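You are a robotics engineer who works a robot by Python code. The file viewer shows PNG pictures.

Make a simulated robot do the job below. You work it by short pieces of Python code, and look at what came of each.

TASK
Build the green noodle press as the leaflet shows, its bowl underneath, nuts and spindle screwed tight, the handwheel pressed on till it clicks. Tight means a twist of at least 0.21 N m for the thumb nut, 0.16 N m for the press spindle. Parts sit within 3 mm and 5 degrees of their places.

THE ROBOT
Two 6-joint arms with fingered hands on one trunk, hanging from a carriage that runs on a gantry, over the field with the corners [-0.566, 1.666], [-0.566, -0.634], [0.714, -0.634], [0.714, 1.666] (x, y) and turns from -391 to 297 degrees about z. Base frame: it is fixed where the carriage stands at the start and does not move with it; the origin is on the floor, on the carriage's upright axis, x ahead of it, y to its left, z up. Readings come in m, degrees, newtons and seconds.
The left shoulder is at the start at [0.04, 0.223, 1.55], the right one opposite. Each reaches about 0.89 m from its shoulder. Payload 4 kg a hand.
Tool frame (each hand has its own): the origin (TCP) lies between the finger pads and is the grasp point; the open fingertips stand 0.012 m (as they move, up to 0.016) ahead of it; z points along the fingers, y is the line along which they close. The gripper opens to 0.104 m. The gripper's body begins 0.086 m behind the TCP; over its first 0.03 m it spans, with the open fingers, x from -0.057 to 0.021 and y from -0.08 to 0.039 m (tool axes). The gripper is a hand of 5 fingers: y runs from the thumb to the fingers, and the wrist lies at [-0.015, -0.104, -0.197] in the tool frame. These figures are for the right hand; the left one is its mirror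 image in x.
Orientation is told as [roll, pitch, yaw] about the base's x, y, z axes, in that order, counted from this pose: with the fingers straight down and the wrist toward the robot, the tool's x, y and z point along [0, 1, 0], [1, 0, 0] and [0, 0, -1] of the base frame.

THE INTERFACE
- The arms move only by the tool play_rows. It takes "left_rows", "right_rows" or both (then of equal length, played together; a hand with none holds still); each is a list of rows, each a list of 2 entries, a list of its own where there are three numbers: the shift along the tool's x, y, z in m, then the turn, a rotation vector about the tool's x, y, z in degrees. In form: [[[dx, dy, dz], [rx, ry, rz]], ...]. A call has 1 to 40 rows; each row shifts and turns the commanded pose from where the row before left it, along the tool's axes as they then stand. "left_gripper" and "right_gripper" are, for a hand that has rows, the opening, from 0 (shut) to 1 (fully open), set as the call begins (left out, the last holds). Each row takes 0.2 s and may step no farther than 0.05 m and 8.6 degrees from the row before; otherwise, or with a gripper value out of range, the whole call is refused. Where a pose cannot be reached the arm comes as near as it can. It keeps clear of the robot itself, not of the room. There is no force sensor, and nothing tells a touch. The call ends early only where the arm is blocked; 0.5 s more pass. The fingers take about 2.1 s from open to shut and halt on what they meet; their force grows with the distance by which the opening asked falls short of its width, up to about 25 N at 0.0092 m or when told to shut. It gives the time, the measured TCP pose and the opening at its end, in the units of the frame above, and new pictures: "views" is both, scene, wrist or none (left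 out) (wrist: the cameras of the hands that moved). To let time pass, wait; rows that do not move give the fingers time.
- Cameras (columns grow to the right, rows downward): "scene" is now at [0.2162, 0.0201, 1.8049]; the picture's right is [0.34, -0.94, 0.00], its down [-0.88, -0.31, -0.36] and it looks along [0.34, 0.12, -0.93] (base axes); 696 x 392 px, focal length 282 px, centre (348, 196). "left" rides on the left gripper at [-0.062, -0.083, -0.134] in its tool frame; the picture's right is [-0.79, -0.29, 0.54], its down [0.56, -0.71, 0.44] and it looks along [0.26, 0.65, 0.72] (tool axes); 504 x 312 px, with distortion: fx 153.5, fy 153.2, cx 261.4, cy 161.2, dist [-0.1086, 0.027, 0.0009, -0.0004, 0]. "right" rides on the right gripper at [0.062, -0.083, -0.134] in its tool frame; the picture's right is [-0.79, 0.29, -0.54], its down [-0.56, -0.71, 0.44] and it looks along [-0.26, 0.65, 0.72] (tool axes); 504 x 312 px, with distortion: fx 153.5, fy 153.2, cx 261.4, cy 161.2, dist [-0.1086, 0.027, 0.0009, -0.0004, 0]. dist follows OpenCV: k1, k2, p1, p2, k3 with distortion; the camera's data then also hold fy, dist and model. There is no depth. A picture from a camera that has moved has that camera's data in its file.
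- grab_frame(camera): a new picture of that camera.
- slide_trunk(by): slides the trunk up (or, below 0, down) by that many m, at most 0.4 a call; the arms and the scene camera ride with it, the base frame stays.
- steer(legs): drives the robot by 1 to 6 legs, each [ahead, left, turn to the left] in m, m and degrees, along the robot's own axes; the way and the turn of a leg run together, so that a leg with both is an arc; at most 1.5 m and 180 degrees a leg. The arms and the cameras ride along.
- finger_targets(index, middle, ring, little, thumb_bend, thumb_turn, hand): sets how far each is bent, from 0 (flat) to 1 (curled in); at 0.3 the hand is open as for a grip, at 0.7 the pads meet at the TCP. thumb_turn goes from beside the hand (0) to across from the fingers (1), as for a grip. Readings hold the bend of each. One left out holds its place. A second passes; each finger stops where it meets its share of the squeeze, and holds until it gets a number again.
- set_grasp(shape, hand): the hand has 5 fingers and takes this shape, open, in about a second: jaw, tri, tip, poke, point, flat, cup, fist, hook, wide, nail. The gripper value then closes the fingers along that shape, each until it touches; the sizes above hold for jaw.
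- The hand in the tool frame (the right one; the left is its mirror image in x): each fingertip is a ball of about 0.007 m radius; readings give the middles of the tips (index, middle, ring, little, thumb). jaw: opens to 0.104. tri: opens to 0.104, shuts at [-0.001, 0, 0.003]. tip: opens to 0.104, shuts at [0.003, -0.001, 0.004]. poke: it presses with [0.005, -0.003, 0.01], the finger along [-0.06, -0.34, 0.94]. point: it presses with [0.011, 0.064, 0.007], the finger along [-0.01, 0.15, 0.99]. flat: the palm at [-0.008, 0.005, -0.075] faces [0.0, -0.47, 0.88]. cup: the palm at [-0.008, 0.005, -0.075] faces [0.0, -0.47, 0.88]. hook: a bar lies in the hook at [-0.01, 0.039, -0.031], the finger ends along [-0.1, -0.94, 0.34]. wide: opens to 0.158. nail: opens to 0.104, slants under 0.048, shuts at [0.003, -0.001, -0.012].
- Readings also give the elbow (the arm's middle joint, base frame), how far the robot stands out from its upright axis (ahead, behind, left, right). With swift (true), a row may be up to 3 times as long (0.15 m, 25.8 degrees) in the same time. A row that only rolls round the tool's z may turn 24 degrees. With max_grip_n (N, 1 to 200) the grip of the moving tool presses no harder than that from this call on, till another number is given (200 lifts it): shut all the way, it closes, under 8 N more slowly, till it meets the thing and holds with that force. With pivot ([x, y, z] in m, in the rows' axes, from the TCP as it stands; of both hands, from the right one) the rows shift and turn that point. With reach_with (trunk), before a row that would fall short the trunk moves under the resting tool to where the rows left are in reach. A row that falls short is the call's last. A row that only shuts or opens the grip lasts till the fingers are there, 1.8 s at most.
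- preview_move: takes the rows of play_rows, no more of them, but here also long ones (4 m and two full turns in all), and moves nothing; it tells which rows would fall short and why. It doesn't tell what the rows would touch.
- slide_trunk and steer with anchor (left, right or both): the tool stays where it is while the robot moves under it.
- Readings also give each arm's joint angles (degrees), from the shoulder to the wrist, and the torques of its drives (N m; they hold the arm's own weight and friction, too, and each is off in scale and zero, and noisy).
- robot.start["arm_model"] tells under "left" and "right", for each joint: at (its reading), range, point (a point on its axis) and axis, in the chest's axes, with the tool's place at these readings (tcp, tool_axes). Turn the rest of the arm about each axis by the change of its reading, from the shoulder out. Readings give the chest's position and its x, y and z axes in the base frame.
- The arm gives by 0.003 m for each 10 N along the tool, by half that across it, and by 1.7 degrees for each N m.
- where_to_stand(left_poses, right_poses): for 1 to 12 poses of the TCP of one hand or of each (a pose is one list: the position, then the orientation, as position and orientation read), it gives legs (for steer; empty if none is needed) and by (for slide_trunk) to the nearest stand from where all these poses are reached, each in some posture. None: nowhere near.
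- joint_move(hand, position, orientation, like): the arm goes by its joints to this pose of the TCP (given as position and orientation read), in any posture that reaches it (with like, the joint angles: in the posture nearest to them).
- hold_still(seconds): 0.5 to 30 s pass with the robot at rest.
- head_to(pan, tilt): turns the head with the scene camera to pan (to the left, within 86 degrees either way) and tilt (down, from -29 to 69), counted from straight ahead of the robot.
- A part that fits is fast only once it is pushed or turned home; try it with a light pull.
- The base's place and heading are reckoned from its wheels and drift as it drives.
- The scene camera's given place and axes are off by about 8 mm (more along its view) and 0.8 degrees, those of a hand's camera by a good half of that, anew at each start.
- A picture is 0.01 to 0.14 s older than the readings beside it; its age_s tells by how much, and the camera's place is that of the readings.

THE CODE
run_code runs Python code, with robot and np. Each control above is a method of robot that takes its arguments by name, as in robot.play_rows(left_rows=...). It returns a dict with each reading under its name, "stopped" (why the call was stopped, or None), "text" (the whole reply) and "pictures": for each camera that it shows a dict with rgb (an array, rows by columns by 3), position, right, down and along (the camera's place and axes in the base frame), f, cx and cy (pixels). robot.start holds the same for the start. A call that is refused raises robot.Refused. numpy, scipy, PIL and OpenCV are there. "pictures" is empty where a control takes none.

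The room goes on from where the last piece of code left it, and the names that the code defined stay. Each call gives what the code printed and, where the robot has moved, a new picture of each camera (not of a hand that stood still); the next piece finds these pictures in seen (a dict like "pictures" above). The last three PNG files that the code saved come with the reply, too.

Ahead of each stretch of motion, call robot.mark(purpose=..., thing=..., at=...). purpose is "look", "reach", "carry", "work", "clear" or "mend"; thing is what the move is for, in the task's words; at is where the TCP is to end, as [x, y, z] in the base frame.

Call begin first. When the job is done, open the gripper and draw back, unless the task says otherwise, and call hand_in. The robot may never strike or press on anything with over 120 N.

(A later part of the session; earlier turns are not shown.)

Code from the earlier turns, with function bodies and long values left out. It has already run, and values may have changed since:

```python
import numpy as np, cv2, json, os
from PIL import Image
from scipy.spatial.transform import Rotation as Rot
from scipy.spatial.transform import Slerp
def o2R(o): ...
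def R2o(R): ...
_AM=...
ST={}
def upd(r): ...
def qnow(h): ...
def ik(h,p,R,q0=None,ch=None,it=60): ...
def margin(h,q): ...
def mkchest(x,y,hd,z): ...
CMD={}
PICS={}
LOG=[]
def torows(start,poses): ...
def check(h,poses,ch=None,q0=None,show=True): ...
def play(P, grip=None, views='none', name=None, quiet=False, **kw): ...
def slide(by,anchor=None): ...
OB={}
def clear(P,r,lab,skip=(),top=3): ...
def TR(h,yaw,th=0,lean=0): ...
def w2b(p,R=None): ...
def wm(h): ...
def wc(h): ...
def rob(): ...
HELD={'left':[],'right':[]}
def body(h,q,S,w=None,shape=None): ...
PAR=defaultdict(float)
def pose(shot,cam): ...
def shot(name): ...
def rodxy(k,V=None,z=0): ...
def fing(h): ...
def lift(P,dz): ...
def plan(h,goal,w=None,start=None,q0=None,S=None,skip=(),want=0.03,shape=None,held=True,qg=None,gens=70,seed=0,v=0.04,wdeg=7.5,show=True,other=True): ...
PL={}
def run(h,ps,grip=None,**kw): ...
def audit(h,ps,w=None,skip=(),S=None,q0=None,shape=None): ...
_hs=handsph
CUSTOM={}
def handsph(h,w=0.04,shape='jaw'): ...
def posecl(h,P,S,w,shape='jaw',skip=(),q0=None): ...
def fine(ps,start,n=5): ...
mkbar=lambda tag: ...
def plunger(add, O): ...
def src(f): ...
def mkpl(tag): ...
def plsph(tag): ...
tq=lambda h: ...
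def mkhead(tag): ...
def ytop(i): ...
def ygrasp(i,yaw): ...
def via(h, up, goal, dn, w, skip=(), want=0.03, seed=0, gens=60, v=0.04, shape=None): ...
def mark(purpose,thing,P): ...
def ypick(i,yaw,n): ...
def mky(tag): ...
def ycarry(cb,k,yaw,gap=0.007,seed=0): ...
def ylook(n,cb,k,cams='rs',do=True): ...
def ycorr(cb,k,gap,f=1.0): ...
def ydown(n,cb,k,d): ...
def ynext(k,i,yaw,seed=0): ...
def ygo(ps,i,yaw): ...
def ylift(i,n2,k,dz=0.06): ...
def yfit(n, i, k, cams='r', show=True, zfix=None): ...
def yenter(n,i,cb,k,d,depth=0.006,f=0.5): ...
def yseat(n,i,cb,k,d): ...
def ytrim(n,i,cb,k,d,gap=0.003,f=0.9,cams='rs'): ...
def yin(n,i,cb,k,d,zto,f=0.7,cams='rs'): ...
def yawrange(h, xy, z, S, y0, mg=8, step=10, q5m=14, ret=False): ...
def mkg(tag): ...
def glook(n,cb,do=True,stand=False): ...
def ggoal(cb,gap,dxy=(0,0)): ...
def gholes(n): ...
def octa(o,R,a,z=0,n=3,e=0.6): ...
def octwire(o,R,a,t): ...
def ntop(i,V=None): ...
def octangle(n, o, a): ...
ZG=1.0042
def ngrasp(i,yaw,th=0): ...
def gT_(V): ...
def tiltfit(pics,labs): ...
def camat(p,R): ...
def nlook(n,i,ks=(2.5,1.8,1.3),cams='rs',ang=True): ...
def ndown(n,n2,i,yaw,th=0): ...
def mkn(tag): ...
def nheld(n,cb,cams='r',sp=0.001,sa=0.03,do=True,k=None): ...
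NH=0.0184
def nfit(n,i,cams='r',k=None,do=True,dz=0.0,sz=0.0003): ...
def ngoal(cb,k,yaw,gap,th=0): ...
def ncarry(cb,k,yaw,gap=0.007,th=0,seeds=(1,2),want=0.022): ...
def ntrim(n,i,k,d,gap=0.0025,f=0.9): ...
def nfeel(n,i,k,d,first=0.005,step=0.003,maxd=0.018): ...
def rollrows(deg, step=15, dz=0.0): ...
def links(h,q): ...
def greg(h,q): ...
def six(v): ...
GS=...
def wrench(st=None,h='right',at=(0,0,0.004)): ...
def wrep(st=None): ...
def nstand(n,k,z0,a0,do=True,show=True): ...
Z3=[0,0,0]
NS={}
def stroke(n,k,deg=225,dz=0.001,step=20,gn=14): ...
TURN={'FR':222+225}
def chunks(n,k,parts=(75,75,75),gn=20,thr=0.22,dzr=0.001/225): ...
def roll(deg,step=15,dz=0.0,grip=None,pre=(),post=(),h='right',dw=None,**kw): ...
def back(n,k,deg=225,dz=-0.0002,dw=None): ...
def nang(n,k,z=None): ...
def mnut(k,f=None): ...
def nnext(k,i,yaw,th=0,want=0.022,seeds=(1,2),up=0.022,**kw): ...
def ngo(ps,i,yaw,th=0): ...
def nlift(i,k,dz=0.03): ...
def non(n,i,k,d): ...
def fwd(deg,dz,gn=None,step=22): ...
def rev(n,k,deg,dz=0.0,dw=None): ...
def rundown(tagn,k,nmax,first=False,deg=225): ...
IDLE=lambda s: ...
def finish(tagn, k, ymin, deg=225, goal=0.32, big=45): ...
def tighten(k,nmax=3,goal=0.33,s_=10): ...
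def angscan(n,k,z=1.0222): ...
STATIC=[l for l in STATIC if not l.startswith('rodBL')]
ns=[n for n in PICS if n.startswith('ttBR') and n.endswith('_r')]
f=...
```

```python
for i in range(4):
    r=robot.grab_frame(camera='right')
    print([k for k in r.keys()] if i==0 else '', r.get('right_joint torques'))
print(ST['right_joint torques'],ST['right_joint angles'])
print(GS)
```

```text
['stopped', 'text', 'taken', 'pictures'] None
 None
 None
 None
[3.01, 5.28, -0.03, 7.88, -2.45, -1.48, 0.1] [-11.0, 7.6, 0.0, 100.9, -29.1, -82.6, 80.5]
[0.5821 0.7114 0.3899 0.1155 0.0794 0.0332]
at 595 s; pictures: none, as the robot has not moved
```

```python
m=tighten('BR',1,0.33,12)
n='ttBR%d_r'%TURN['BR'];print(octangle(n,rodxy('BR',z=1.0222),PAR['Na']-0.0002));print(wrench()[0].round(2),ST['right_fingertips'])
```

```text
right t 595.5 p [0.5877 0.1161 1.0211] o [  0.6  -0.3 -99.4] w 0.0174 | off mm [ 4.4 -1.1 -0.3] deg [-0.4  -0.54  0.57]
  M 0.43 t6 0.12 F [-8.3  1.7 -0.8] thumb x -1.7
6.0
[-8.34  1.72 -0.83 -0.11  0.06  0.43] [[0.007, 0.0136, 0.0033], [-0.0103, 0.0192, 0.0041], [-0.0273, -0.0043, -0.0661], [-0.0432, -0.007, -0.0706], [-0.0017, -0.0181, 0.0032]]
at 595 s; pictures: scene, right, a.png
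```

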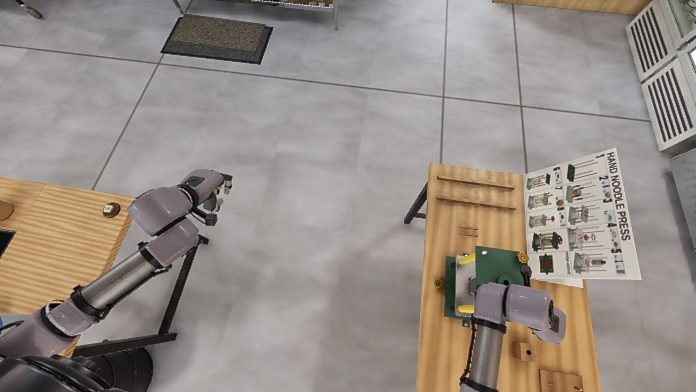

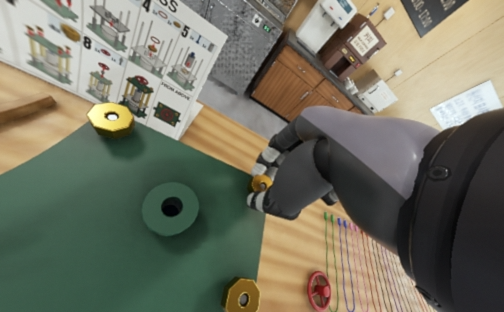

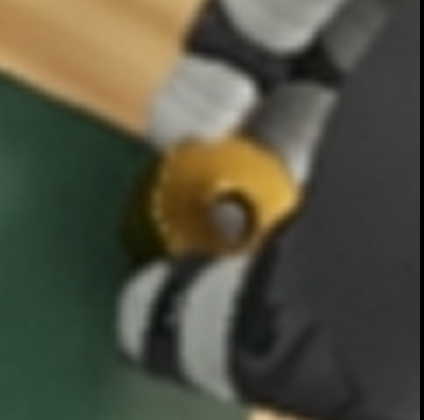

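```python
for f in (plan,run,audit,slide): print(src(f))
for k,v in OB.items(): print(k,v[0],np.round(v[1:],4) if all(np.isscalar(x) for x in v[1:]) else v[1:])
```

```text
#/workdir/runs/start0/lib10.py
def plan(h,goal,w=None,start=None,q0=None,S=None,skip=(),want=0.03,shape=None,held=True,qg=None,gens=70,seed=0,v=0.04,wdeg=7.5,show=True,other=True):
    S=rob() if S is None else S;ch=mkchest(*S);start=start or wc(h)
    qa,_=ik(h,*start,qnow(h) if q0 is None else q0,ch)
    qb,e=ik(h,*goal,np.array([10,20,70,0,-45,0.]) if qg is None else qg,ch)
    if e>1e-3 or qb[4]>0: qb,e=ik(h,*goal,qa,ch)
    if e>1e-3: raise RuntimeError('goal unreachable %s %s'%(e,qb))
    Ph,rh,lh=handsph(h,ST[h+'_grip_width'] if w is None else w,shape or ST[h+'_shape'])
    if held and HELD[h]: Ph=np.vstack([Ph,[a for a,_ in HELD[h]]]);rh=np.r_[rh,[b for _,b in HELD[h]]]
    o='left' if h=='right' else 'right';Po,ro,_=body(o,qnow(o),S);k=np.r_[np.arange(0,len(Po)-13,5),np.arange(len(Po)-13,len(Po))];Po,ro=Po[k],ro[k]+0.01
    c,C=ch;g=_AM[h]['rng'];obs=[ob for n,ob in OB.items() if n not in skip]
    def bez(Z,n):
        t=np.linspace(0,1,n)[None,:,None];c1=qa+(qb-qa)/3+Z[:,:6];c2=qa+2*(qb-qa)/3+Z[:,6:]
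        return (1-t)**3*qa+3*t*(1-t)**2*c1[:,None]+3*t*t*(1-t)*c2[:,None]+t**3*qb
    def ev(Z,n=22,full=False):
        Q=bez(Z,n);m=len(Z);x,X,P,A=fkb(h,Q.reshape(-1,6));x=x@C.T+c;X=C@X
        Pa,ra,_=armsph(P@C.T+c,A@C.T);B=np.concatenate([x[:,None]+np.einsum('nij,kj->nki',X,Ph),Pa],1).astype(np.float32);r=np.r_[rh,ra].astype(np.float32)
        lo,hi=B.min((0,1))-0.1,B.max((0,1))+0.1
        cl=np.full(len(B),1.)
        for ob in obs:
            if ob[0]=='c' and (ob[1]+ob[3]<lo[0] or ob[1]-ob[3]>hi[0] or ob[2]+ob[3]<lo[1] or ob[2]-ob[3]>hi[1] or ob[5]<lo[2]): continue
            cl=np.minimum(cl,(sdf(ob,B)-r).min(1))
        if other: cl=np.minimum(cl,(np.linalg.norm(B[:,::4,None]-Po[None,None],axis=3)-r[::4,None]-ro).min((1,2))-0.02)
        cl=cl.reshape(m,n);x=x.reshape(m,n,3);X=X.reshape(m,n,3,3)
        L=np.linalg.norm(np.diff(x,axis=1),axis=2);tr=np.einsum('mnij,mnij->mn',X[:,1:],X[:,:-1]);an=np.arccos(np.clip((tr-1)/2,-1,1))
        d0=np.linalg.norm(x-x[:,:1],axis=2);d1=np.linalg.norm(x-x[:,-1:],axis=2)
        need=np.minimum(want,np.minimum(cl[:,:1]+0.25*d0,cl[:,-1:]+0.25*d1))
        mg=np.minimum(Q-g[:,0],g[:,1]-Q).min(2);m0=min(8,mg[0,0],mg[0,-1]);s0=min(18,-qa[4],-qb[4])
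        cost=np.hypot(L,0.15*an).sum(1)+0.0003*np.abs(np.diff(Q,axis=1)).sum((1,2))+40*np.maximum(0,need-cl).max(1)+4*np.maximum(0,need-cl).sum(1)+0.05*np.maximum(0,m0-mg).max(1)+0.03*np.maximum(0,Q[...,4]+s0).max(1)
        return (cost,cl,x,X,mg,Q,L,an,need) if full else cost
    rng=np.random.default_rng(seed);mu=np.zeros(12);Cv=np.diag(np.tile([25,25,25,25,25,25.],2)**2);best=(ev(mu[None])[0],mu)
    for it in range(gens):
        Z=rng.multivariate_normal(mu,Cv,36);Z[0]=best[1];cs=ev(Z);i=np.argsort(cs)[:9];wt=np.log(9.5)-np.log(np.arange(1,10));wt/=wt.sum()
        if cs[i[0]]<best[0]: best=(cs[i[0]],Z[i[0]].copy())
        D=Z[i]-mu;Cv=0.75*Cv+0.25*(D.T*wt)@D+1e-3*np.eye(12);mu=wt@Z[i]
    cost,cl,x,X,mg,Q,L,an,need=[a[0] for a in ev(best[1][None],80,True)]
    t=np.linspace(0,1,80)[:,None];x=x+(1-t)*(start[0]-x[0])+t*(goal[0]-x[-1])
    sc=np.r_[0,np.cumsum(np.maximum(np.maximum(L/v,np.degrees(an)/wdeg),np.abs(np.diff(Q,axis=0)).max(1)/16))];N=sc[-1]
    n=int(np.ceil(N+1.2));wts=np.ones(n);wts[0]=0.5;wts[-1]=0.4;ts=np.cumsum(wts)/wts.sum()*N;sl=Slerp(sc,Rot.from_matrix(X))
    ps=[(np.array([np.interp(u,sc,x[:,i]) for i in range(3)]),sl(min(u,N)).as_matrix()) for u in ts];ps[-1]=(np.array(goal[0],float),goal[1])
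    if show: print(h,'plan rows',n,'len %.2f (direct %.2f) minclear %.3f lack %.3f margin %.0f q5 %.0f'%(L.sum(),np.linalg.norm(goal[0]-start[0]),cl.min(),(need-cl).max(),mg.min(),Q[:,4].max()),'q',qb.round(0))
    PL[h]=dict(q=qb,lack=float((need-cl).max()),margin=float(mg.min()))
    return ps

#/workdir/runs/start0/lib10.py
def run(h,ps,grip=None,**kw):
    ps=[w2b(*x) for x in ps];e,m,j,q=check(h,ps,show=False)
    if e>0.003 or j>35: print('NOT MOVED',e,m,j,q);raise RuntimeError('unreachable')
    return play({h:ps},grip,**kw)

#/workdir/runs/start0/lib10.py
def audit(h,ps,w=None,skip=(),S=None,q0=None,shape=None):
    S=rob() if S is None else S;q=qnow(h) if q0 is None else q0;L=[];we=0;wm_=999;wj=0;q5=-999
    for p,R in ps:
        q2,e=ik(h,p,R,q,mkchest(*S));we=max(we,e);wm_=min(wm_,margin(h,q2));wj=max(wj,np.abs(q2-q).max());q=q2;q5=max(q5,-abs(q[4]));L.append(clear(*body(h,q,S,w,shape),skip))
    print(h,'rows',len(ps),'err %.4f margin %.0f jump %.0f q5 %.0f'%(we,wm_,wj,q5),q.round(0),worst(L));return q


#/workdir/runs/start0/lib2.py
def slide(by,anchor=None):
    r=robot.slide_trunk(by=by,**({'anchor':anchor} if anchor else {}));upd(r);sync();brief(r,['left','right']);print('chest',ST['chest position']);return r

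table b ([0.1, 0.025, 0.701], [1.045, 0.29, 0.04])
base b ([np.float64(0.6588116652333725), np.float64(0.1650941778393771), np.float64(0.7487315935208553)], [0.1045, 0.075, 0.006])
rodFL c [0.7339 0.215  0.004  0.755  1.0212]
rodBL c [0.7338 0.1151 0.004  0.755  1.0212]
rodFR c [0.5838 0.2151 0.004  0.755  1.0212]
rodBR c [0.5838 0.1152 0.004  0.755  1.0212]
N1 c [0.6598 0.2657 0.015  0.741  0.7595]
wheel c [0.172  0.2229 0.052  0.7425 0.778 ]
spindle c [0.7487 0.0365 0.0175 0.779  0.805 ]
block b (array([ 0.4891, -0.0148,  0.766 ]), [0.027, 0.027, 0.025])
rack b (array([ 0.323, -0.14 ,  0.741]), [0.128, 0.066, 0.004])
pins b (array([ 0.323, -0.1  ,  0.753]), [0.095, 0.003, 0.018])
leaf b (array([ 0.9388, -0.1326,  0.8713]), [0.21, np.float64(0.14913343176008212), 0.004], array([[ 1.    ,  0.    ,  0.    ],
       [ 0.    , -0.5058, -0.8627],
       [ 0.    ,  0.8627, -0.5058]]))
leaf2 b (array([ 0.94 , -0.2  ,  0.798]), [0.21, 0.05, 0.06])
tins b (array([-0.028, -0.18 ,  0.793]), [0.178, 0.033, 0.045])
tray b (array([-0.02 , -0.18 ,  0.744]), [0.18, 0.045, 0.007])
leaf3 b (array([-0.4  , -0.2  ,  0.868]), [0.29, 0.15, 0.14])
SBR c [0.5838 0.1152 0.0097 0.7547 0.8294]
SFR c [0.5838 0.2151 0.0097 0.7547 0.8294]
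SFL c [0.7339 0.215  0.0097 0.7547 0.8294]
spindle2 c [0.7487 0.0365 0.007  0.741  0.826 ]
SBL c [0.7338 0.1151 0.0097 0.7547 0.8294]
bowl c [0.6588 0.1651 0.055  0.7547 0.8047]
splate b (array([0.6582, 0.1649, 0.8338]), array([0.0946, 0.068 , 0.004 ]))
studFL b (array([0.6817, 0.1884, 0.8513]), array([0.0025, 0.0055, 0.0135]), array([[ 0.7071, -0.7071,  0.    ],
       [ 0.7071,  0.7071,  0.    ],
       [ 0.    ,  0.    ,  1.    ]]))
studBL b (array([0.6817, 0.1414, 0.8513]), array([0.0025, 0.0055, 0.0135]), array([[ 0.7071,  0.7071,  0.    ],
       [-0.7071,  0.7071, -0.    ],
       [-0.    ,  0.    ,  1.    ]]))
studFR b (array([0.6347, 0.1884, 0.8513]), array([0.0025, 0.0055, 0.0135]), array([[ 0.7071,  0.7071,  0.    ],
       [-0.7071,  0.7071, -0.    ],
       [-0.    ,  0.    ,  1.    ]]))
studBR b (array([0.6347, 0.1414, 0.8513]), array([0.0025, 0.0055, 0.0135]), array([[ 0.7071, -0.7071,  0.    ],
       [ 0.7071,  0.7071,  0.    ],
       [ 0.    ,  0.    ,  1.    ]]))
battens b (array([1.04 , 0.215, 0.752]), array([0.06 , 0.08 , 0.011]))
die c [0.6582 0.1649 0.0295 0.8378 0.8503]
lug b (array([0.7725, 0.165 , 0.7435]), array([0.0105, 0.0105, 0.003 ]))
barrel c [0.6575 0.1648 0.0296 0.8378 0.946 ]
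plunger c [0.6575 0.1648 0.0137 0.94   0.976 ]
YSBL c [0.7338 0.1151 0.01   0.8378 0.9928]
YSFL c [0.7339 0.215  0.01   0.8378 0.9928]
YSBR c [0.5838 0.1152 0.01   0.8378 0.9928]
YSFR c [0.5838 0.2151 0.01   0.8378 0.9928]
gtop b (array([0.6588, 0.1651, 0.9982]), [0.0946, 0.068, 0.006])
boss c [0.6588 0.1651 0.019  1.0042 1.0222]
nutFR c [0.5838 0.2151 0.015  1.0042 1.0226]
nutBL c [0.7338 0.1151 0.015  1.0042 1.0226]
at 595 s; pictures: none, as the robot has not moved
```

```python
OB['nutBR']=('c',*rodxy('BR')[:2],0.015,ZG,ZG+NH)
STATIC=[l for l in STATIC if not l.startswith('rodBR')];print(STATIC)
print(rob(), ntop(1), np.degrees(PAR['N1a']))
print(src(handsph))
S0=rob().copy()
def ngr1(yaw,th,lean=0):
    R=TR('right',yaw,th,lean);c=ntop(1)-[0,0,0.0049];return c-R@np.array([0.003,-0.001,0.004]),R
for zc in (1.38,1.43):
  for yaw in (-11,0,10,34):
    for th in (-22,-26,-30,-35):
        S=S0.copy();S[3]=zc
        print(zc,yaw,th,posecl('right',ngr1(yaw,th),S,0.04,'tip',skip=('N1','table')))
```

```text
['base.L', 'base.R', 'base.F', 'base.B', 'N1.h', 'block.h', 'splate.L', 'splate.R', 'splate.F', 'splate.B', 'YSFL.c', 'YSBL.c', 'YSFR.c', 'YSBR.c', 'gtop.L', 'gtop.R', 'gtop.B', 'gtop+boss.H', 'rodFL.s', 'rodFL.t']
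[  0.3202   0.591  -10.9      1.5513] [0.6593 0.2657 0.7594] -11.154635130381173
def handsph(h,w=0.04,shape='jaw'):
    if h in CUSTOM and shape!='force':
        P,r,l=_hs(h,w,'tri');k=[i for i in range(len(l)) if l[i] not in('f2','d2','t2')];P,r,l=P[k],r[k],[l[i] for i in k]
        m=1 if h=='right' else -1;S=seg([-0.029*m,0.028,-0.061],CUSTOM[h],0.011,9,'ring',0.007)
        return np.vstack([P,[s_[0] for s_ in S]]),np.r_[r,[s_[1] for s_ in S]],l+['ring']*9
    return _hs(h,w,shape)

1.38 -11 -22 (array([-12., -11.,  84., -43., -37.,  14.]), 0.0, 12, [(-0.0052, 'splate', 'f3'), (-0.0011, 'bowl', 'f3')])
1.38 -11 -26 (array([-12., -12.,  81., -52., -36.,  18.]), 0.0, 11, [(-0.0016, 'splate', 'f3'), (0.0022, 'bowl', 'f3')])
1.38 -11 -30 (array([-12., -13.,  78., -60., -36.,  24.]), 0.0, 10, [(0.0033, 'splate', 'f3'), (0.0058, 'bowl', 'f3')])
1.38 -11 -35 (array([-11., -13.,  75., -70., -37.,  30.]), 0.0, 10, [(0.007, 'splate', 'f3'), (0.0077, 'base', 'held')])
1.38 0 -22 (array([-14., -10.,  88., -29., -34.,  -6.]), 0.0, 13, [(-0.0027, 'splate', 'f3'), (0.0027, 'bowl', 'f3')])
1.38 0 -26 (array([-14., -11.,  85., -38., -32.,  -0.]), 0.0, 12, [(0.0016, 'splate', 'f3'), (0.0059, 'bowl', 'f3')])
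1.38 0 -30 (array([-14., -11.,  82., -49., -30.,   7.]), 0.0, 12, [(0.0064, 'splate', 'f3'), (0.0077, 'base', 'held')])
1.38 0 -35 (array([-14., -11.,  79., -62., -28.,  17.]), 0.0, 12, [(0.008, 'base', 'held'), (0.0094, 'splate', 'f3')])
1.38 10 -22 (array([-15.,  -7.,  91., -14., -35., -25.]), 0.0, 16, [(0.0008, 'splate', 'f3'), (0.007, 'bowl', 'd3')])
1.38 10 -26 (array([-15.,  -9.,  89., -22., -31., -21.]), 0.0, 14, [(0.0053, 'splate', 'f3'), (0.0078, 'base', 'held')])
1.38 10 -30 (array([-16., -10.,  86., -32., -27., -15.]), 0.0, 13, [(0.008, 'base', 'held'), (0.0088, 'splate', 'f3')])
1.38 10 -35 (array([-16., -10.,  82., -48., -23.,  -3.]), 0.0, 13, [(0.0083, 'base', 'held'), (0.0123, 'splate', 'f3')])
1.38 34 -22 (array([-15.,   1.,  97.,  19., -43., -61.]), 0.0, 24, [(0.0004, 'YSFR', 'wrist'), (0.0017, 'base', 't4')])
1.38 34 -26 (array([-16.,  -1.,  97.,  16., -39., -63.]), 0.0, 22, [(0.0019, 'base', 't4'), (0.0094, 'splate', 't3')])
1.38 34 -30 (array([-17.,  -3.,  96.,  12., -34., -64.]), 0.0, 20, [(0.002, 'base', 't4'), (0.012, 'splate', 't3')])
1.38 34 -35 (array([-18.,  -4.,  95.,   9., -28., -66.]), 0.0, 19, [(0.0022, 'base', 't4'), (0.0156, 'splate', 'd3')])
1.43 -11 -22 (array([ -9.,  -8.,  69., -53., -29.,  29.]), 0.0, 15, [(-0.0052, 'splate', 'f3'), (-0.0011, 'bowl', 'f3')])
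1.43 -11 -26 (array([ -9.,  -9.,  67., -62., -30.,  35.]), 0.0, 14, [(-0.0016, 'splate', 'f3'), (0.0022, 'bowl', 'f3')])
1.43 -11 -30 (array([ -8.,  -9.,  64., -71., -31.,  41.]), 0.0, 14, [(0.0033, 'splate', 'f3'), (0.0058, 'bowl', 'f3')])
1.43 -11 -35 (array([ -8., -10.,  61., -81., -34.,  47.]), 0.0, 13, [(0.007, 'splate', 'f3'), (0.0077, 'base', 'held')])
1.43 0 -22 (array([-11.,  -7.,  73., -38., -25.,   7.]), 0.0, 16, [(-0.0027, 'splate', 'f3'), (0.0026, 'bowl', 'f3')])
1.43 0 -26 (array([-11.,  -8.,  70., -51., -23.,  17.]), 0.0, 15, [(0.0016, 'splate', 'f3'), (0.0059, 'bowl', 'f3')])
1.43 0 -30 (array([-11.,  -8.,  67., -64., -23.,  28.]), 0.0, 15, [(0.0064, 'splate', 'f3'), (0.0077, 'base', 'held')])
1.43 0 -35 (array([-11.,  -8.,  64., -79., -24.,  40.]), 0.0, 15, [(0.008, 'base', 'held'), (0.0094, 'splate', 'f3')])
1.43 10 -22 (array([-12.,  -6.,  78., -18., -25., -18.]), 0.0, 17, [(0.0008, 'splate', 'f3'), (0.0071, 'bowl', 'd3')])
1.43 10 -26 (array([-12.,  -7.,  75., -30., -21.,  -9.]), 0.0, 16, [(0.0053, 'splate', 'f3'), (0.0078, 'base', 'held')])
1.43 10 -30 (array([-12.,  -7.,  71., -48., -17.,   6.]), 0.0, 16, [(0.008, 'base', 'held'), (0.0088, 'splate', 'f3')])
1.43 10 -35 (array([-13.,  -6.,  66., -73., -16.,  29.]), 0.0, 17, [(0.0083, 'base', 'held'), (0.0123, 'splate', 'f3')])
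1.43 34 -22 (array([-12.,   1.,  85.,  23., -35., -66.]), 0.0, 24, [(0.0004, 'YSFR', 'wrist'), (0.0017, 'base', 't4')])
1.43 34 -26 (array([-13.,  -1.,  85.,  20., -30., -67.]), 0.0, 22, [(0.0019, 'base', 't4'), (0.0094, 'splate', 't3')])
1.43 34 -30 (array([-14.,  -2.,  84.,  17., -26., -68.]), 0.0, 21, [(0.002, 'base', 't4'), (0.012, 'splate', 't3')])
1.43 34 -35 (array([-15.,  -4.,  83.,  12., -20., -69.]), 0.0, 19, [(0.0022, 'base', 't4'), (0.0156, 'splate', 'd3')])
at 595 s; pictures: none, as the robot has not moved
```

```python
HELD['right']=[]
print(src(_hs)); print(CUSTOM.keys())
seen_=set()
for l in LOG:
    for h in('left','right'):
        if h+'_shape' in l:
            k=(h,l[h+'_shape'],round(l[h+'_grip_width'],2))
            if k not in seen_ and l[h+'_shape'] in('tip','nail'): seen_.add(k);print(k,(np.array(l[h+'_fingertips'])*1000).round(0).tolist())
```

```text
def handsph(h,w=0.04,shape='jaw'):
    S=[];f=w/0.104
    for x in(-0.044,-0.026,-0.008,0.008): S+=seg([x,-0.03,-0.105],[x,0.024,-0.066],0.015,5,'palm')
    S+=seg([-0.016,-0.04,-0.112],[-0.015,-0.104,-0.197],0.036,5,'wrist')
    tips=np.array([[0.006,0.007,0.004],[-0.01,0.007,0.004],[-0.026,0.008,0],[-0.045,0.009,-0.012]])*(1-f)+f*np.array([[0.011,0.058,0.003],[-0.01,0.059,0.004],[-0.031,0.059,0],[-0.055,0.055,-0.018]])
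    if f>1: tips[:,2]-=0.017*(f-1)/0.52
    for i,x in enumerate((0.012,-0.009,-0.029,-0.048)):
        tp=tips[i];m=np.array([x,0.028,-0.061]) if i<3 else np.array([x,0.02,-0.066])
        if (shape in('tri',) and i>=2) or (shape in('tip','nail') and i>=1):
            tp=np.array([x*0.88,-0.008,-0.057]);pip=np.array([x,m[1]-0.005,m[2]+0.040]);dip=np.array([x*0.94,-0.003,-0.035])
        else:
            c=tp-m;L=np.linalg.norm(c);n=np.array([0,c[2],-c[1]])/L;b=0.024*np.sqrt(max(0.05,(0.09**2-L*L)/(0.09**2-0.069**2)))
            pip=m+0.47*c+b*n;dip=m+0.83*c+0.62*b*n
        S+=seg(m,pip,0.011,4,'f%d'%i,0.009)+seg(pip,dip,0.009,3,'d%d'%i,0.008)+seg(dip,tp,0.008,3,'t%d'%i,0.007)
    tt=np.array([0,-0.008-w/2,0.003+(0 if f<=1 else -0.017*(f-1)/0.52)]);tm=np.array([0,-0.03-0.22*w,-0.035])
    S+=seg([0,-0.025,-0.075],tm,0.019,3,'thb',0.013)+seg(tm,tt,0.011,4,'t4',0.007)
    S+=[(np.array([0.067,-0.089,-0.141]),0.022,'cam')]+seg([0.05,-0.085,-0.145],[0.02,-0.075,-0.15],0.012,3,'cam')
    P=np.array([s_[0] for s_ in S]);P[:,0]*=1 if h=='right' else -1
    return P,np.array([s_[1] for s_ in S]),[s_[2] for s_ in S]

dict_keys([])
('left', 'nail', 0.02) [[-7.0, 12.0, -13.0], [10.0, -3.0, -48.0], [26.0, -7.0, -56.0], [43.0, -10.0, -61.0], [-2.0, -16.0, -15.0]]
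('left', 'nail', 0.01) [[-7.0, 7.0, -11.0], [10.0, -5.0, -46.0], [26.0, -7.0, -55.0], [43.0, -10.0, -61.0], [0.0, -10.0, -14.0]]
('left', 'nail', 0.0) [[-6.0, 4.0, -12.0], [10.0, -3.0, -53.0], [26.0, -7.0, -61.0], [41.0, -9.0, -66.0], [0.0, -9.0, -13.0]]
at 595 s; pictures: none, as the robot has not moved
```

```python
def pcl(P,S,w,skip=('N1',),n=4):
    q,e=ik('right',*P,np.array([10,20,70,0,-45,0.]),mkchest(*S));return q.round(0),round(margin('right',q)),clear(*body('right',q,S,w,'tri'),skip,n)
for zc in (1.40,):
  for yaw in (12,18,24,30):
    for th in (-22,-25,-28,-31):
        S=S0.copy();S[3]=zc
        print(zc,yaw,th,*pcl(ngrasp(1,yaw,th),S,0.038))
```

```text
1.4 12 -22 [-14.  -7.  87. -12. -31. -26.] 16 [(0.0032, 'table', 't0'), (0.0052, 'splate', 'f3'), (0.0105, 'bowl', 'd3'), (0.0141, 'base', 't4')]
1.4 12 -25 [-15.  -8.  85. -19. -28. -23.] 15 [(0.0028, 'table', 't0'), (0.0083, 'splate', 'f3'), (0.0129, 'bowl', 'd3'), (0.0141, 'base', 't4')]
1.4 12 -28 [-15.  -9.  83. -27. -25. -18.] 14 [(0.0024, 'table', 't0'), (0.0117, 'splate', 'f3'), (0.0141, 'base', 't4'), (0.0154, 'bowl', 'f3')]
1.4 12 -31 [-15.  -9.  80. -36. -22. -11.] 14 [(0.002, 'table', 't0'), (0.0136, 'splate', 'f3'), (0.0141, 'base', 't4'), (0.0177, 'bowl', 'f3')]
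1.4 18 -22 [-14.  -5.  89.  -2. -32. -38.] 18 [(0.0032, 'table', 't0'), (0.0075, 'splate', 'f3'), (0.0112, 'base', 't4'), (0.0117, 'bowl', 'd3')]
1.4 18 -25 [-15.  -6.  88.  -7. -29. -36.] 17 [(0.0028, 'table', 't0'), (0.0106, 'splate', 'f3'), (0.0113, 'base', 't4'), (0.0145, 'bowl', 'd3')]
1.4 18 -28 [-15.  -7.  86. -13. -26. -34.] 16 [(0.0024, 'table', 't0'), (0.0113, 'base', 't4'), (0.0132, 'splate', 't3'), (0.017, 'bowl', 'd3')]
1.4 18 -31 [-16.  -8.  84. -21. -22. -29.] 15 [(0.002, 'table', 't0'), (0.0113, 'base', 't4'), (0.0153, 'splate', 'f3'), (0.0195, 'bowl', 'd3')]
1.4 24 -22 [-15.  -3.  91.   7. -35. -49.] 20 [(0.0032, 'table', 't0'), (0.0085, 'base', 't4'), (0.0086, 'splate', 't3'), (0.0126, 'bowl', 'd3')]
1.4 24 -25 [-15.  -4.  90.   3. -31. -48.] 19 [(0.0028, 'table', 't0'), (0.0085, 'base', 't4'), (0.0113, 'splate', 't3'), (0.0152, 'bowl', 'd3')]
1.4 24 -28 [-16.  -6.  89.  -1. -28. -47.] 17 [(0.0024, 'table', 't0'), (0.0085, 'base', 't4'), (0.0132, 'splate', 't3'), (0.0178, 'bowl', 'd3')]
1.4 24 -31 [-16.  -7.  87.  -6. -24. -45.] 16 [(0.002, 'table', 't0'), (0.0085, 'base', 't4'), (0.0155, 'splate', 't3'), (0.0205, 'bowl', 'd3')]
1.4 30 -22 [-14.  -1.  92.  15. -37. -58.] 22 [(0.0032, 'table', 't0'), (0.0059, 'base', 't4'), (0.0085, 'splate', 't3'), (0.009, 'YSFR', 'wrist')]
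1.4 30 -25 [-15.  -2.  92.  12. -34. -58.] 21 [(0.0028, 'table', 't0'), (0.0059, 'base', 't4'), (0.0115, 'splate', 't3'), (0.0151, 'YSFR', 'wrist')]
1.4 30 -28 [-16.  -3.  91.   9. -31. -59.] 20 [(0.0024, 'table', 't0'), (0.0059, 'base', 't4'), (0.0133, 'splate', 't3'), (0.0187, 'bowl', 'd3')]
1.4 30 -31 [-17.  -5.  90.   6. -27. -59.] 18 [(0.002, 'table', 't0'), (0.0059, 'base', 't4'), (0.0155, 'splate', 't3'), (0.0212, 'bowl', 'd3')]
at 595 s; pictures: none, as the robot has not moved
```

```python
Y1,T1=24,-24
gN=ngrasp(1,Y1,T1);DZ=0.12
G1=(gN[0]+[0,0.016,0.028+DZ],gN[1])
A=lift(wc('right'),0.024);c_=[]
for sd in (1,2,3):
    ps=plan('right',G1,w=0.044,start=A,want=0.025,gens=80,seed=sd,v=0.045,wdeg=8);c_.append((len(ps)+PL['right']['lack']*500,ps))
ps=[lift(wc('right'),0.01),A]+min(c_,key=lambda c:c[0])[1];qe=audit('right',fine(ps,wc('right'),3)[4:],w=0.044)
for p,R in ps: print(p.round(3),R2o(R).round(0))
for dz in np.linspace(0,DZ,7):
    S=rob().copy();S[3]-=dz;print(round(dz,3),clear(*body('right',qe,S,0.044,'tri'),(),3))
S=rob().copy();S[3]-=DZ
print(pcl(gN,S,0.04))
```

```text
right plan rows 18 len 0.32 (direct 0.23) minclear 0.016 lack 0.001 margin 8 q5 -32 q [-15.  -6.  89.   2. -32. -48.]
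right plan rows 18 len 0.31 (direct 0.23) minclear 0.016 lack 0.000 margin 8 q5 -32 q [-15.  -6.  89.   2. -32. -48.]
right plan rows 18 len 0.32 (direct 0.23) minclear 0.016 lack 0.000 margin 10 q5 -32 q [-15.  -6.  89.   2. -32. -48.]
right rows 56 err 0.0000 margin 10 jump 4 q5 -32 [-15.  -6.  89.   2. -32. -48.] [(0.0128, 'nutBR', 't0'), (0.0221, 'rodBR', 't0'), (0.0239, 'gtop', 'f3')]
[0.583 0.116 1.031] [   0.    0. -100.]
[0.583 0.116 1.045] [   0.    0. -100.]
[0.587 0.12  1.049] [ -0.  -0. -96.]
[0.594 0.128 1.055] [ -1.  -1. -89.]
[0.599 0.138 1.059] [ -3.  -1. -81.]
[0.604 0.149 1.062] [ -4.  -1. -74.]
[0.609 0.16  1.064] [ -5.  -2. -67.]
[0.613 0.173 1.064] [ -6.  -2. -59.]
[0.617 0.186 1.064] [ -7.  -2. -52.]
[0.62  0.199 1.062] [ -8.  -2. -44.]
[0.624 0.213 1.059] [ -9.  -2. -37.]
[0.629 0.227 1.054] [-10.  -2. -29.]
[0.634 0.242 1.047] [-11.  -3. -22.]
[0.64  0.257 1.038] [-13.  -3. -14.]
[0.646 0.271 1.026] [-14.  -4.  -7.]
[0.652 0.285 1.009] [-16.  -5.   1.]
[0.658 0.296 0.987] [-18.  -5.   8.]
[0.661 0.3   0.957] [-20.  -4.  15.]
[0.66  0.292 0.92 ] [-23.  -1.  22.]
[0.658 0.284 0.905] [-24.   0.  24.]
0.0 [(0.0274, 'gtop', 'wrist'), (0.0324, 'nutFR', 'wrist'), (0.0414, 'YSFR', 'wrist')]
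0.02 [(0.0257, 'gtop', 'palm'), (0.0315, 'nutFR', 'wrist'), (0.0384, 'YSFR', 'wrist')]
0.04 [(0.0277, 'gtop', 'palm'), (0.0323, 'nutFR', 'wrist'), (0.0365, 'YSFR', 'wrist')]
0.06 [(0.0293, 'gtop', 'wr'), (0.0308, 'splate', 't4'), (0.0345, 'nutFR', 'wrist')]
0.08 [(0.0247, 'gtop', 'wr'), (0.0312, 'splate', 't4'), (0.035, 'nutFR', 'wr')]
0.1 [(0.0197, 'splate', 'f3'), (0.0245, 'gtop', 'wr'), (0.0363, 'nutFR', 'wr')]
0.12 [(0.0169, 'splate', 'd3'), (0.0202, 'N1', 't4'), (0.0281, 'gtop', 'wr')]
(array([-13.,  -4.,  82.,   5., -27., -49.]), 19, [(0.0029, 'table', 't0'), (0.0081, 'base', 't4'), (0.0107, 'splate', 't3'), (0.0143, 'bowl', 'd3')])
at 595 s; pictures: none, as the robot has not moved
```

```python
mark('clear','thumb nut',ps[1])
play({'right':[CMD['right']]},0.042/0.104);fing('right')
mark('reach','thumb nut',gN);run('right',ps)
slide(-DZ)
STATIC=[l for l in STATIC if l!='N1.h']
t=nlook('n1a',1)
```

```text
right t 597.1 p [0.5846 0.1161 1.0216] o [   0.1   -0.2 -100.3] w 0.0431 | off mm [ 1.3 -1.1  0.2] deg [-0.21 -0.06 -0.33]
right w 0.0431 bend [0.54, 0.54, 0.95, 0.97, 0.54, 1.0] tips [[7.9, 28.4, 2.9], [-10.1, 28.3, 3.4], [-0.7, -29.3, 2.6]]
right t 600.2 p [0.6374 0.2434 1.0449] o [-11.7  -2.5 -21.2] w 0.0427 | off mm [-20.6 -41.  139.5] deg [ 12.68  -2.24 -44.78]
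STOPPED: the arm was blocked; the commanded pose is now the measured one
left t 601.8 p [0.7511 0.9401 1.039 ] o [ 2.5  0.  -1.4] w 0.0148 | off mm [0. 0. 0.] deg [0. 0. 0.]
right t 601.8 p [0.6519 0.2424 1.0042] o [-12.2  -8.  -19.4] w 0.0454 | off mm [0. 0. 0.] deg [0. 0. 0.]
chest [0.32, 0.5889, 1.4861]
flats -13.5 had -11.2
n1a_r 112 med 0.33 jit [ 0.2  0.5 -0.7] [-0.09  0.16  0.11]
n1a_s 92 med 0.20 jit [-0.1 -0.2 -0.6] [-0.01  0.01 -0.01]
top in tool [ 75.9 -34.4 230.9] flats -12.2 yaw [-12.4  -7.8 -19.3]
at 602 s; pictures: scene, right, left, a.png
```

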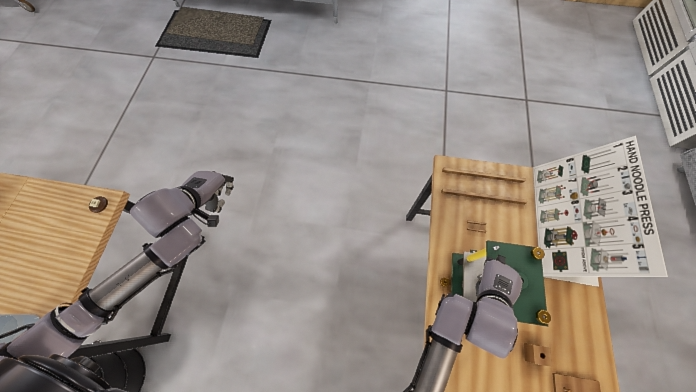

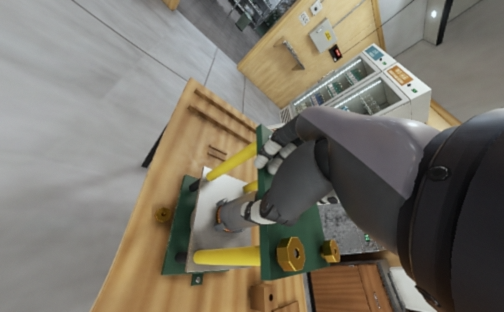

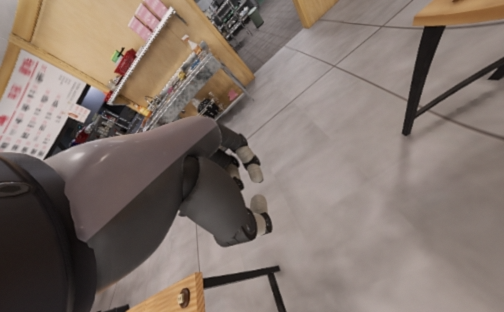

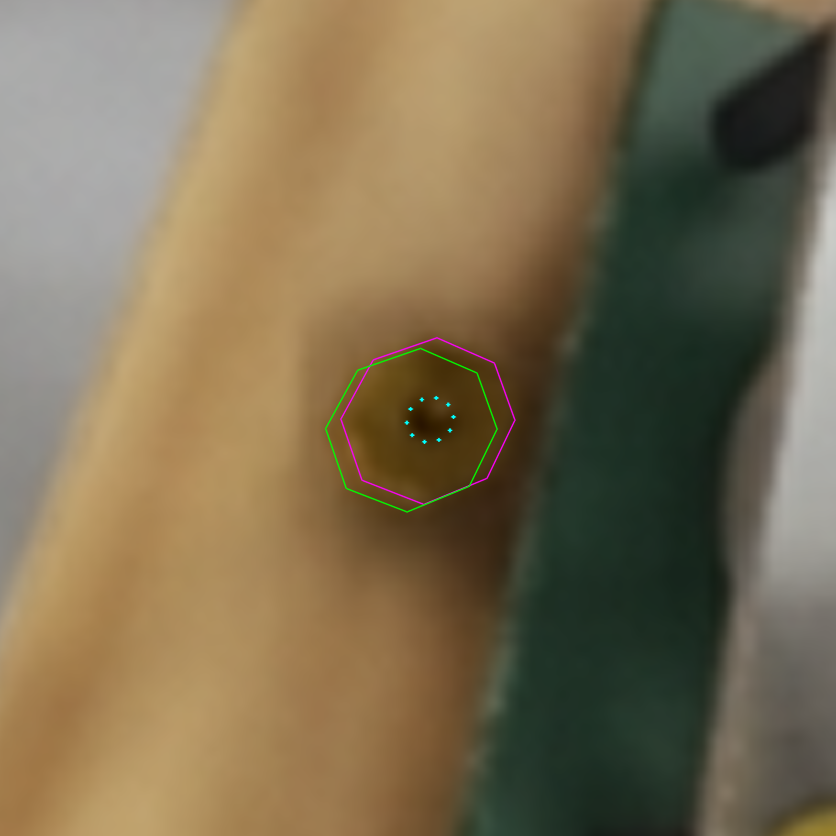

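```python
print(LOG[-1]['text'][:2500] if 'text' in LOG[-1] else LOG[-1]);print('----');print(ST['text'][:2500] if 'text' in ST else ST.keys())
wrep();print(qnow('right'),rob());print(clear(*body('right',qnow('right'),rob(),0.045,'tri'),(),5))
```

```text
time: 600.2
left_position: [0.7496, 0.9399, 1.1131]
left_orientation: [2.5, 0.1, -1.4]
left_grip_width: 0.0148
left_shape: nail
left_bend: [0.73, 0.93, 0.95, 0.96, 0.5, 1.0]
left_fingertips: [[-0.0068, 0.0126, -0.0116], [0.0106, -0.0035, -0.048], [0.0262, -0.0066, -0.056], [0.0424, -0.0091, -0.0617], [-0.001, -0.0153, -0.0128]]
left_joint angles: [-32.7, 48.3, 0.0, 125.0, 12.2, -55.7, 44.4]
left_joint torques: [2.84, 10.28, -0.65, 5.37, -1.23, 0.51, -0.03]
left_elbow: [0.3551, 1.0722, 1.3426]
right_position: [0.6374, 0.2434, 1.0449]
right_orientation: [-11.7, -2.5, -21.2]
right_grip_width: 0.0427
right_shape: tri
right_bend: [0.54, 0.54, 0.95, 0.96, 0.54, 1.0]
right_fingertips: [[0.0079, 0.0284, 0.0029], [-0.0101, 0.0283, 0.0034], [-0.0265, -0.0068, -0.0551], [-0.0423, -0.0093, -0.062], [-0.0007, -0.0293, 0.0026]]
right_joint angles: [-17.5, -11.3, 0.0, 113.0, -26.3, -56.9, 5.9]
right_joint torques: [4.39, -1.8, -0.07, 9.77, -1.16, 0.55, 0.05]
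right_elbow: [0.2585, 0.4443, 1.2228]
right hand out of reach, approached as far as the arm can: row 14 (row 14: the arm would meet the robot's body; short by 0.015 m and 7.0 degrees)
right joints allow a turn about the tool's z of: [0.0, -110.0]
trunk travel left (down, up): [-0.726, 0.074]
robot x, y, heading: [0.3201, 0.591, -11.0]
stands out: [0.44, 0.129, 0.561, 0.328]
chest position: [0.3195, 0.5889, 1.5543]
chest axes: [[0.9814, -0.1917, 0.0], [0.1917, 0.9814, 0.0], [0.0, 0.0, 1.0]]
head pan, tilt: [19.7, 68.8]
----
dict_keys(['stopped', 'time', 'left_position', 'left_orientation', 'left_grip_width', 'left_shape', 'left_bend', 'left_fingertips', 'left_joint angles', 'left_joint torques', 'left_elbow', 'right_position', 'right_orientation', 'right_grip_width', 'right_shape', 'right_bend', 'right_fingertips', 'right_joint angles', 'right_joint torques', 'right_elbow', 'trunk travel left (down, up)', 'robot x, y, heading', 'stands out', 'chest position', 'chest axes', 'head pan, tilt', 'cut short', 'arm_model', 'right hand out of reach, approached as far as the arm can', "left joints allow a turn about the tool's z of", "right joints allow a turn about the tool's z of", 'the right hand was carried 0.016 m aside'])
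hand exerts F [-4.1  0.5 22.8] M [-0.07 -0.16  0.46] | sd [1.  1.2 1.7] 0.09
[-17.9 -12.6 115.8 -26.9 -53.1   3.6] [  0.32     0.591  -11.       1.4861]
[(-0.0054, 'gtop', 't1'), (0.0178, 'boss', 'f3'), (0.0293, 'rodFL', 'd1'), (0.0313, 'nutFR', 'thb'), (0.033, 'YSFL', 'd0')]
at 602 s; pictures: none, as the robot has not moved
```

```python
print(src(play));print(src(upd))
mark('mend','thumb nut',lift(wm('right'),0.028))
slide(0.03);wrep();print(qnow('right'),clear(*body('right',qnow('right'),rob(),0.045,'tri'),(),3))
fing('right')
```

```text
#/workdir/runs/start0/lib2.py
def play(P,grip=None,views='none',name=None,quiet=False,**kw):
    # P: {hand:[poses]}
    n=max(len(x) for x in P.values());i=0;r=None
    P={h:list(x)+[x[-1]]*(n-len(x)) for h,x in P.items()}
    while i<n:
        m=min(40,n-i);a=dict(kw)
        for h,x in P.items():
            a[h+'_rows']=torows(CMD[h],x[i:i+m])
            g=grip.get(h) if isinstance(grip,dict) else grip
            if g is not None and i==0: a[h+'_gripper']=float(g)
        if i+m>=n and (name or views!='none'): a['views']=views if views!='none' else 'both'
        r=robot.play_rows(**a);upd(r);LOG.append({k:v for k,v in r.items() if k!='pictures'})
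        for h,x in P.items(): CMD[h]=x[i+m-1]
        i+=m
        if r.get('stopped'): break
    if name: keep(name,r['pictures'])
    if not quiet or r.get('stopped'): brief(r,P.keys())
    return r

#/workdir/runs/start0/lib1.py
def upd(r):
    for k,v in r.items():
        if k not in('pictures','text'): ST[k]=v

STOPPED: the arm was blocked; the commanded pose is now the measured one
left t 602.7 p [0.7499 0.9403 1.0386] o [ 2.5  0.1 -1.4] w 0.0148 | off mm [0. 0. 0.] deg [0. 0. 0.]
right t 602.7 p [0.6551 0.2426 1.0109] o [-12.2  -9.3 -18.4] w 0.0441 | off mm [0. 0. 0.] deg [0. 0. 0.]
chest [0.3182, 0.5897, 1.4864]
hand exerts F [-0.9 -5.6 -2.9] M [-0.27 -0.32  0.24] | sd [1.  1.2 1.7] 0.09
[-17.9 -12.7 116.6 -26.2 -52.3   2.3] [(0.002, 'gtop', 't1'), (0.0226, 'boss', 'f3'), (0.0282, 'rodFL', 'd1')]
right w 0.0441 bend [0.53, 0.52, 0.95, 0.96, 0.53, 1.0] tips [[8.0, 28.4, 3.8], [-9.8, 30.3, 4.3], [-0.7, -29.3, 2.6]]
at 603 s; pictures: scene, right
```

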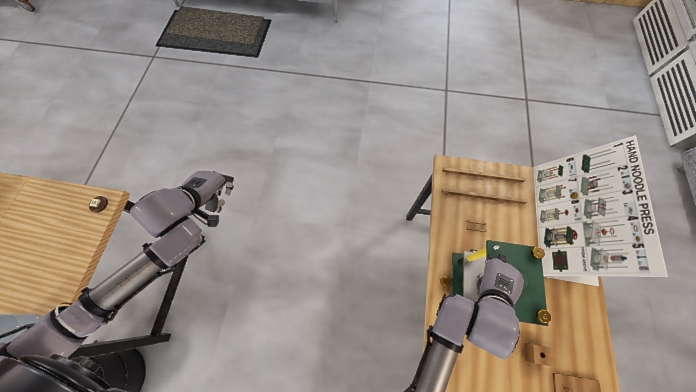

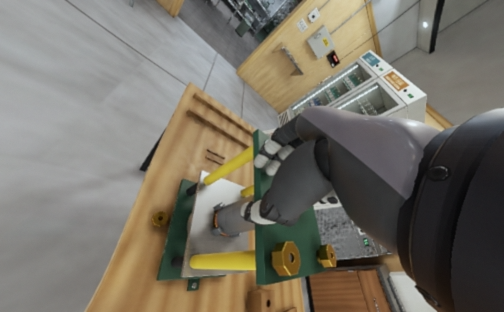

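```python
def prev(h,ps):
    rows=torows(CMD[h],[w2b(*x) for x in ps]);r=robot.preview_move(**{h+'_rows':rows[:40]});return r
p0,R0=wc('right')
def mk(p,y,th,ln=0): return (np.array(p,float),TR('right',y,th,ln))
print(p0,R2o(R0))
def interp(P0,P1,n):
    sl=Slerp([0,1],Rot.from_matrix([P0[1],P1[1]]));return [(P0[0]+(P1[0]-P0[0])*u,sl(u).as_matrix()) for u in np.arange(1,n+1)/n]
zc=rob()[3];DZ2=zc-1.43
G1=(gN[0]+[0,0.016,0.028+DZ2],gN[1])
W1=(p0+[0,0.002,0.012],o2R([-9,-5,-6]));W2=mk([0.657,0.268,1.026],10,-14);W3=mk([0.659,0.292,0.995],22,-21);W4=mk([0.659,0.297,0.95],24,-24)
ps=interp((p0,R0),W1,3)+interp(W1,W2,3)+interp(W2,W3,3)+interp(W3,W4,2)+interp(W4,G1,4)
q=qnow('right')
for P in ps:
    q,e=ik('right',*P,q,mkchest(*rob()));print(P[0].round(3),q.round(1),clear(*body('right',q,rob(),0.044,'tri'),(),2))
r=prev('right',ps);print(r['text'][:1500])
```

```text
[0.655  0.2419 1.0109] [-12.2     -9.3    -18.4319]
[0.655 0.243 1.015] [-17.7  -9.8 119.3 -19.  -56.2  -2.6] [(0.0057, 'gtop', 't1'), (0.0241, 'boss', 'f3')]
[0.655 0.243 1.019] [-17.1  -7.1 121.4 -12.6 -60.   -6.7] [(0.0088, 'gtop', 't1'), (0.0266, 'boss', 'f3')]
[0.655 0.244 1.023] [-16.5  -4.  123.1  -6.5 -63.8  -9.7] [(0.0118, 'gtop', 't4'), (0.0279, 'nutFR', 't4')]
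[0.656 0.252 1.024] [-15.8  -5.1 123.7  -4.9 -66.1 -16.7] [(0.014, 'gtop', 't1'), (0.0322, 'nutFR', 't4')]
[0.656 0.26  1.025] [-15.   -6.3 124.2  -3.6 -68.6 -23.6] [(0.0203, 'gtop', 't1'), (0.0369, 'nutFR', 't4')]
[0.657 0.268 1.026] [-14.1  -7.7 124.5  -2.7 -71.2 -30.3] [(0.0276, 'gtop', 't4'), (0.0419, 'nutFR', 't4')]
[0.658 0.276 1.016] [-15.2  -9.5 123.3  -2.7 -68.1 -36.2] [(0.0289, 'gtop', 't4'), (0.0457, 'nutFR', 't4')]
[0.658 0.284 1.005] [-16.3 -11.1 122.   -2.3 -65.1 -42.2] [(0.0337, 'gtop', 't4'), (0.0491, 'nutFR', 'thb')]
[0.659 0.292 0.995] [-17.3 -12.5 120.6  -1.7 -62.2 -48.1] [(0.0362, 'gtop', 'f3'), (0.0532, 'nutFR', 'thb')]
[0.659 0.294 0.972] [-18.2 -12.6 116.8  -1.8 -56.7 -49.8] [(0.0282, 'gtop', 'f3'), (0.0552, 'nutFR', 'thb')]
[0.659 0.297 0.95 ] [-18.9 -12.6 112.7  -1.9 -51.2 -51.3] [(0.03, 'gtop', 'd3'), (0.054, 'nutFR', 'wrist')]
[0.659 0.294 0.923] [-18.5 -10.7 107.5  -0.8 -46.3 -50.2] [(0.0315, 'gtop', 'd3'), (0.0437, 'nutFR', 'wrist')]
[0.658 0.29  0.896] [-17.8  -9.1 102.    0.1 -41.5 -49.4] [(0.0327, 'gtop', 'palm'), (0.0382, 'nutFR', 'wrist')]
[0.658 0.287 0.869] [-16.7  -7.7  96.1   1.1 -36.7 -48.8] [(0.03, 'gtop', 'palm'), (0.0352, 'nutFR', 'wrist')]
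[0.658 0.284 0.842] [-15.2  -6.5  89.8   2.1 -31.9 -48.6] [(0.0281, 'gtop', 'wr'), (0.0305, 'splate', 't4')]
right hand would fall short: row 10, 11 (row 10: the arm would meet the robot's body; short by 0.02 m and 2.0 degrees; another posture of the arm reaches the last pose; with reach_with the robot looks for a place from which the rows are in reach)
right fingertips at the last pose, as now bent (base frame): [[0.68, 0.301, 0.833], [0.686, 0.286, 0.84], [0.649, 0.279, 0.901], [0.652, 0.267, 0.914], [0.628, 0.27, 0.838]]
at 603 s; pictures: scene
```

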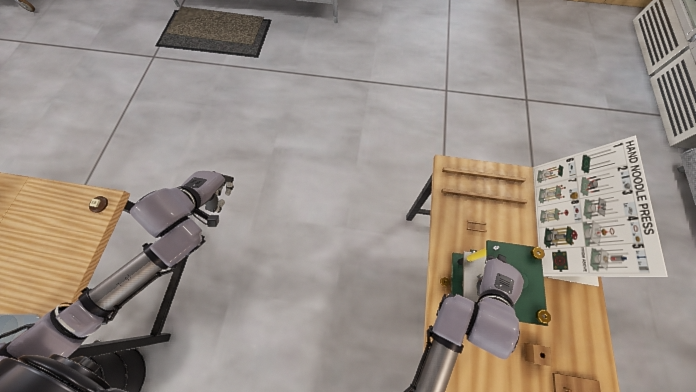

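```python
print(_AM['right']['rng'])
_AM['right']['rng'][1,0]=-17.5
def run(h,ps,grip=None,**kw):
    pb=[w2b(*x) for x in ps];e,m,j,q=check(h,pb,show=False)
    if e>0.003 or j>35: print('NOT MOVED',e,m,j,q);raise RuntimeError('unreachable')
    t_=prev(h,ps)['text']
    if 'short' in t_.split('fingertips at')[0] and 'would fall short' in t_: print(t_[:600]);raise RuntimeError('preview falls short')
    r=play({h:pb},grip,**kw)
    if r.get('stopped') or 'out of reach' in r['text']: print(r['text'][-900:]);raise RuntimeError('move ended early')
    return r
W1=(p0+[0,0.002,0.012],o2R([-9,-5,-6]));W2=mk([0.657,0.263,1.024],14,-13);W3=mk([0.659,0.279,0.995],29,-19);W4=mk([0.659,0.284,0.95],29,-22)
ps=interp((p0,R0),W1,3)+interp(W1,W2,3)+interp(W2,W3,3)+interp(W3,W4,2)+interp(W4,G1,4)
q=qnow('right')
for P in ps:
    q,e=ik('right',*P,q,mkchest(*rob()));print(P[0].round(3),q.round(1),clear(*body('right',q,rob(),0.044,'tri'),(),2))
r=prev('right',ps);print(r['text'][:1500]);print(DZ2)
print([np.round(np.linalg.norm(x[1]),1) for x in torows(CMD['right'],[w2b(*x) for x in ps])])
```

```text
[[ -66.  170.]
 [ -23.  147.]
 [   2.  144.]
 [-164.  164.]
 [-115.  115.]
 [-172.  172.]]
[0.655 0.243 1.015] [-17.7  -9.8 119.3 -19.  -56.2  -2.6] [(0.0057, 'gtop', 't1'), (0.0241, 'boss', 'f3')]
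[0.655 0.243 1.019] [-17.1  -7.1 121.4 -12.6 -60.   -6.7] [(0.0088, 'gtop', 't1'), (0.0266, 'boss', 'f3')]
[0.655 0.244 1.023] [-16.5  -4.  123.1  -6.5 -63.8  -9.7] [(0.0118, 'gtop', 't4'), (0.0279, 'nutFR', 't4')]
[0.656 0.25  1.023] [-15.9  -3.6 123.8  -2.8 -66.3 -17.1] [(0.013, 'gtop', 't1'), (0.0303, 'nutFR', 't4')]
[0.656 0.257 1.024] [-15.   -3.2 124.4   0.6 -69.1 -24.2] [(0.0176, 'gtop', 't4'), (0.0331, 'nutFR', 't4')]
[0.657 0.263 1.024] [-14.1  -3.1 124.7   3.6 -72.3 -31.1] [(0.0207, 'gtop', 't4'), (0.0363, 'nutFR', 't4')]
[0.658 0.268 1.014] [-14.9  -3.4 123.8   5.4 -70.1 -37.1] [(0.0188, 'gtop', 't4'), (0.0372, 'nutFR', 't4')]
[0.658 0.274 1.005] [-15.7  -3.6 122.7   7.4 -68.1 -43.3] [(0.0206, 'gtop', 't4'), (0.0364, 'nutFR', 'thb')]
[0.659 0.279 0.995] [-16.3  -3.7 121.6   9.5 -66.3 -49.5] [(0.0235, 'gtop', 't4'), (0.0372, 'nutFR', 'thb')]
[0.659 0.282 0.972] [-17.3  -5.  117.8   8.3 -60.9 -51.6] [(0.0171, 'gtop', 'f3'), (0.0394, 'nutFR', 'thb')]
[0.659 0.284 0.95 ] [-17.9  -6.1 113.8   7.2 -55.4 -53.4] [(0.0163, 'gtop', 'd3'), (0.0372, 'nutFR', 'wrist')]
[0.659 0.284 0.923] [-17.9  -6.3 108.5   6.2 -49.6 -52.8] [(0.0224, 'gtop', 't3'), (0.0294, 'nutFR', 'wrist')]
[0.658 0.284 0.896] [-17.4  -6.4 102.7   5.1 -43.7 -51.9] [(0.0229, 'gtop', 'wrist'), (0.0268, 'nutFR', 'wrist')]
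[0.658 0.284 0.869] [-16.5  -6.5  96.5   3.8 -37.9 -50.6] [(0.0254, 'gtop', 'palm'), (0.0295, 'nutFR', 'wrist')]
[0.658 0.284 0.842] [-15.2  -6.5  89.8   2.1 -31.9 -48.6] [(0.0281, 'gtop', 'wr'), (0.0305, 'splate', 't4')]
every row is in reach
right fingertips at the last pose, as now bent (base frame): [[0.679, 0.301, 0.833], [0.686, 0.285, 0.84], [0.649, 0.279, 0.901], [0.651, 0.267, 0.914], [0.627, 0.27, 0.837]]
0.056400000000000006
[np.float64(4.6), np.float64(4.6), np.float64(4.6), np.float64(6.9), np.float64(6.9), np.float64(6.9), np.float64(5.4), np.float64(5.4), np.float64(5.4), np.float64(1.5), np.float64(1.5), np.float64(1.3), np.float64(1.3), np.float64(1.3), np.float64(1.3)]
at 603 s; pictures: scene
```

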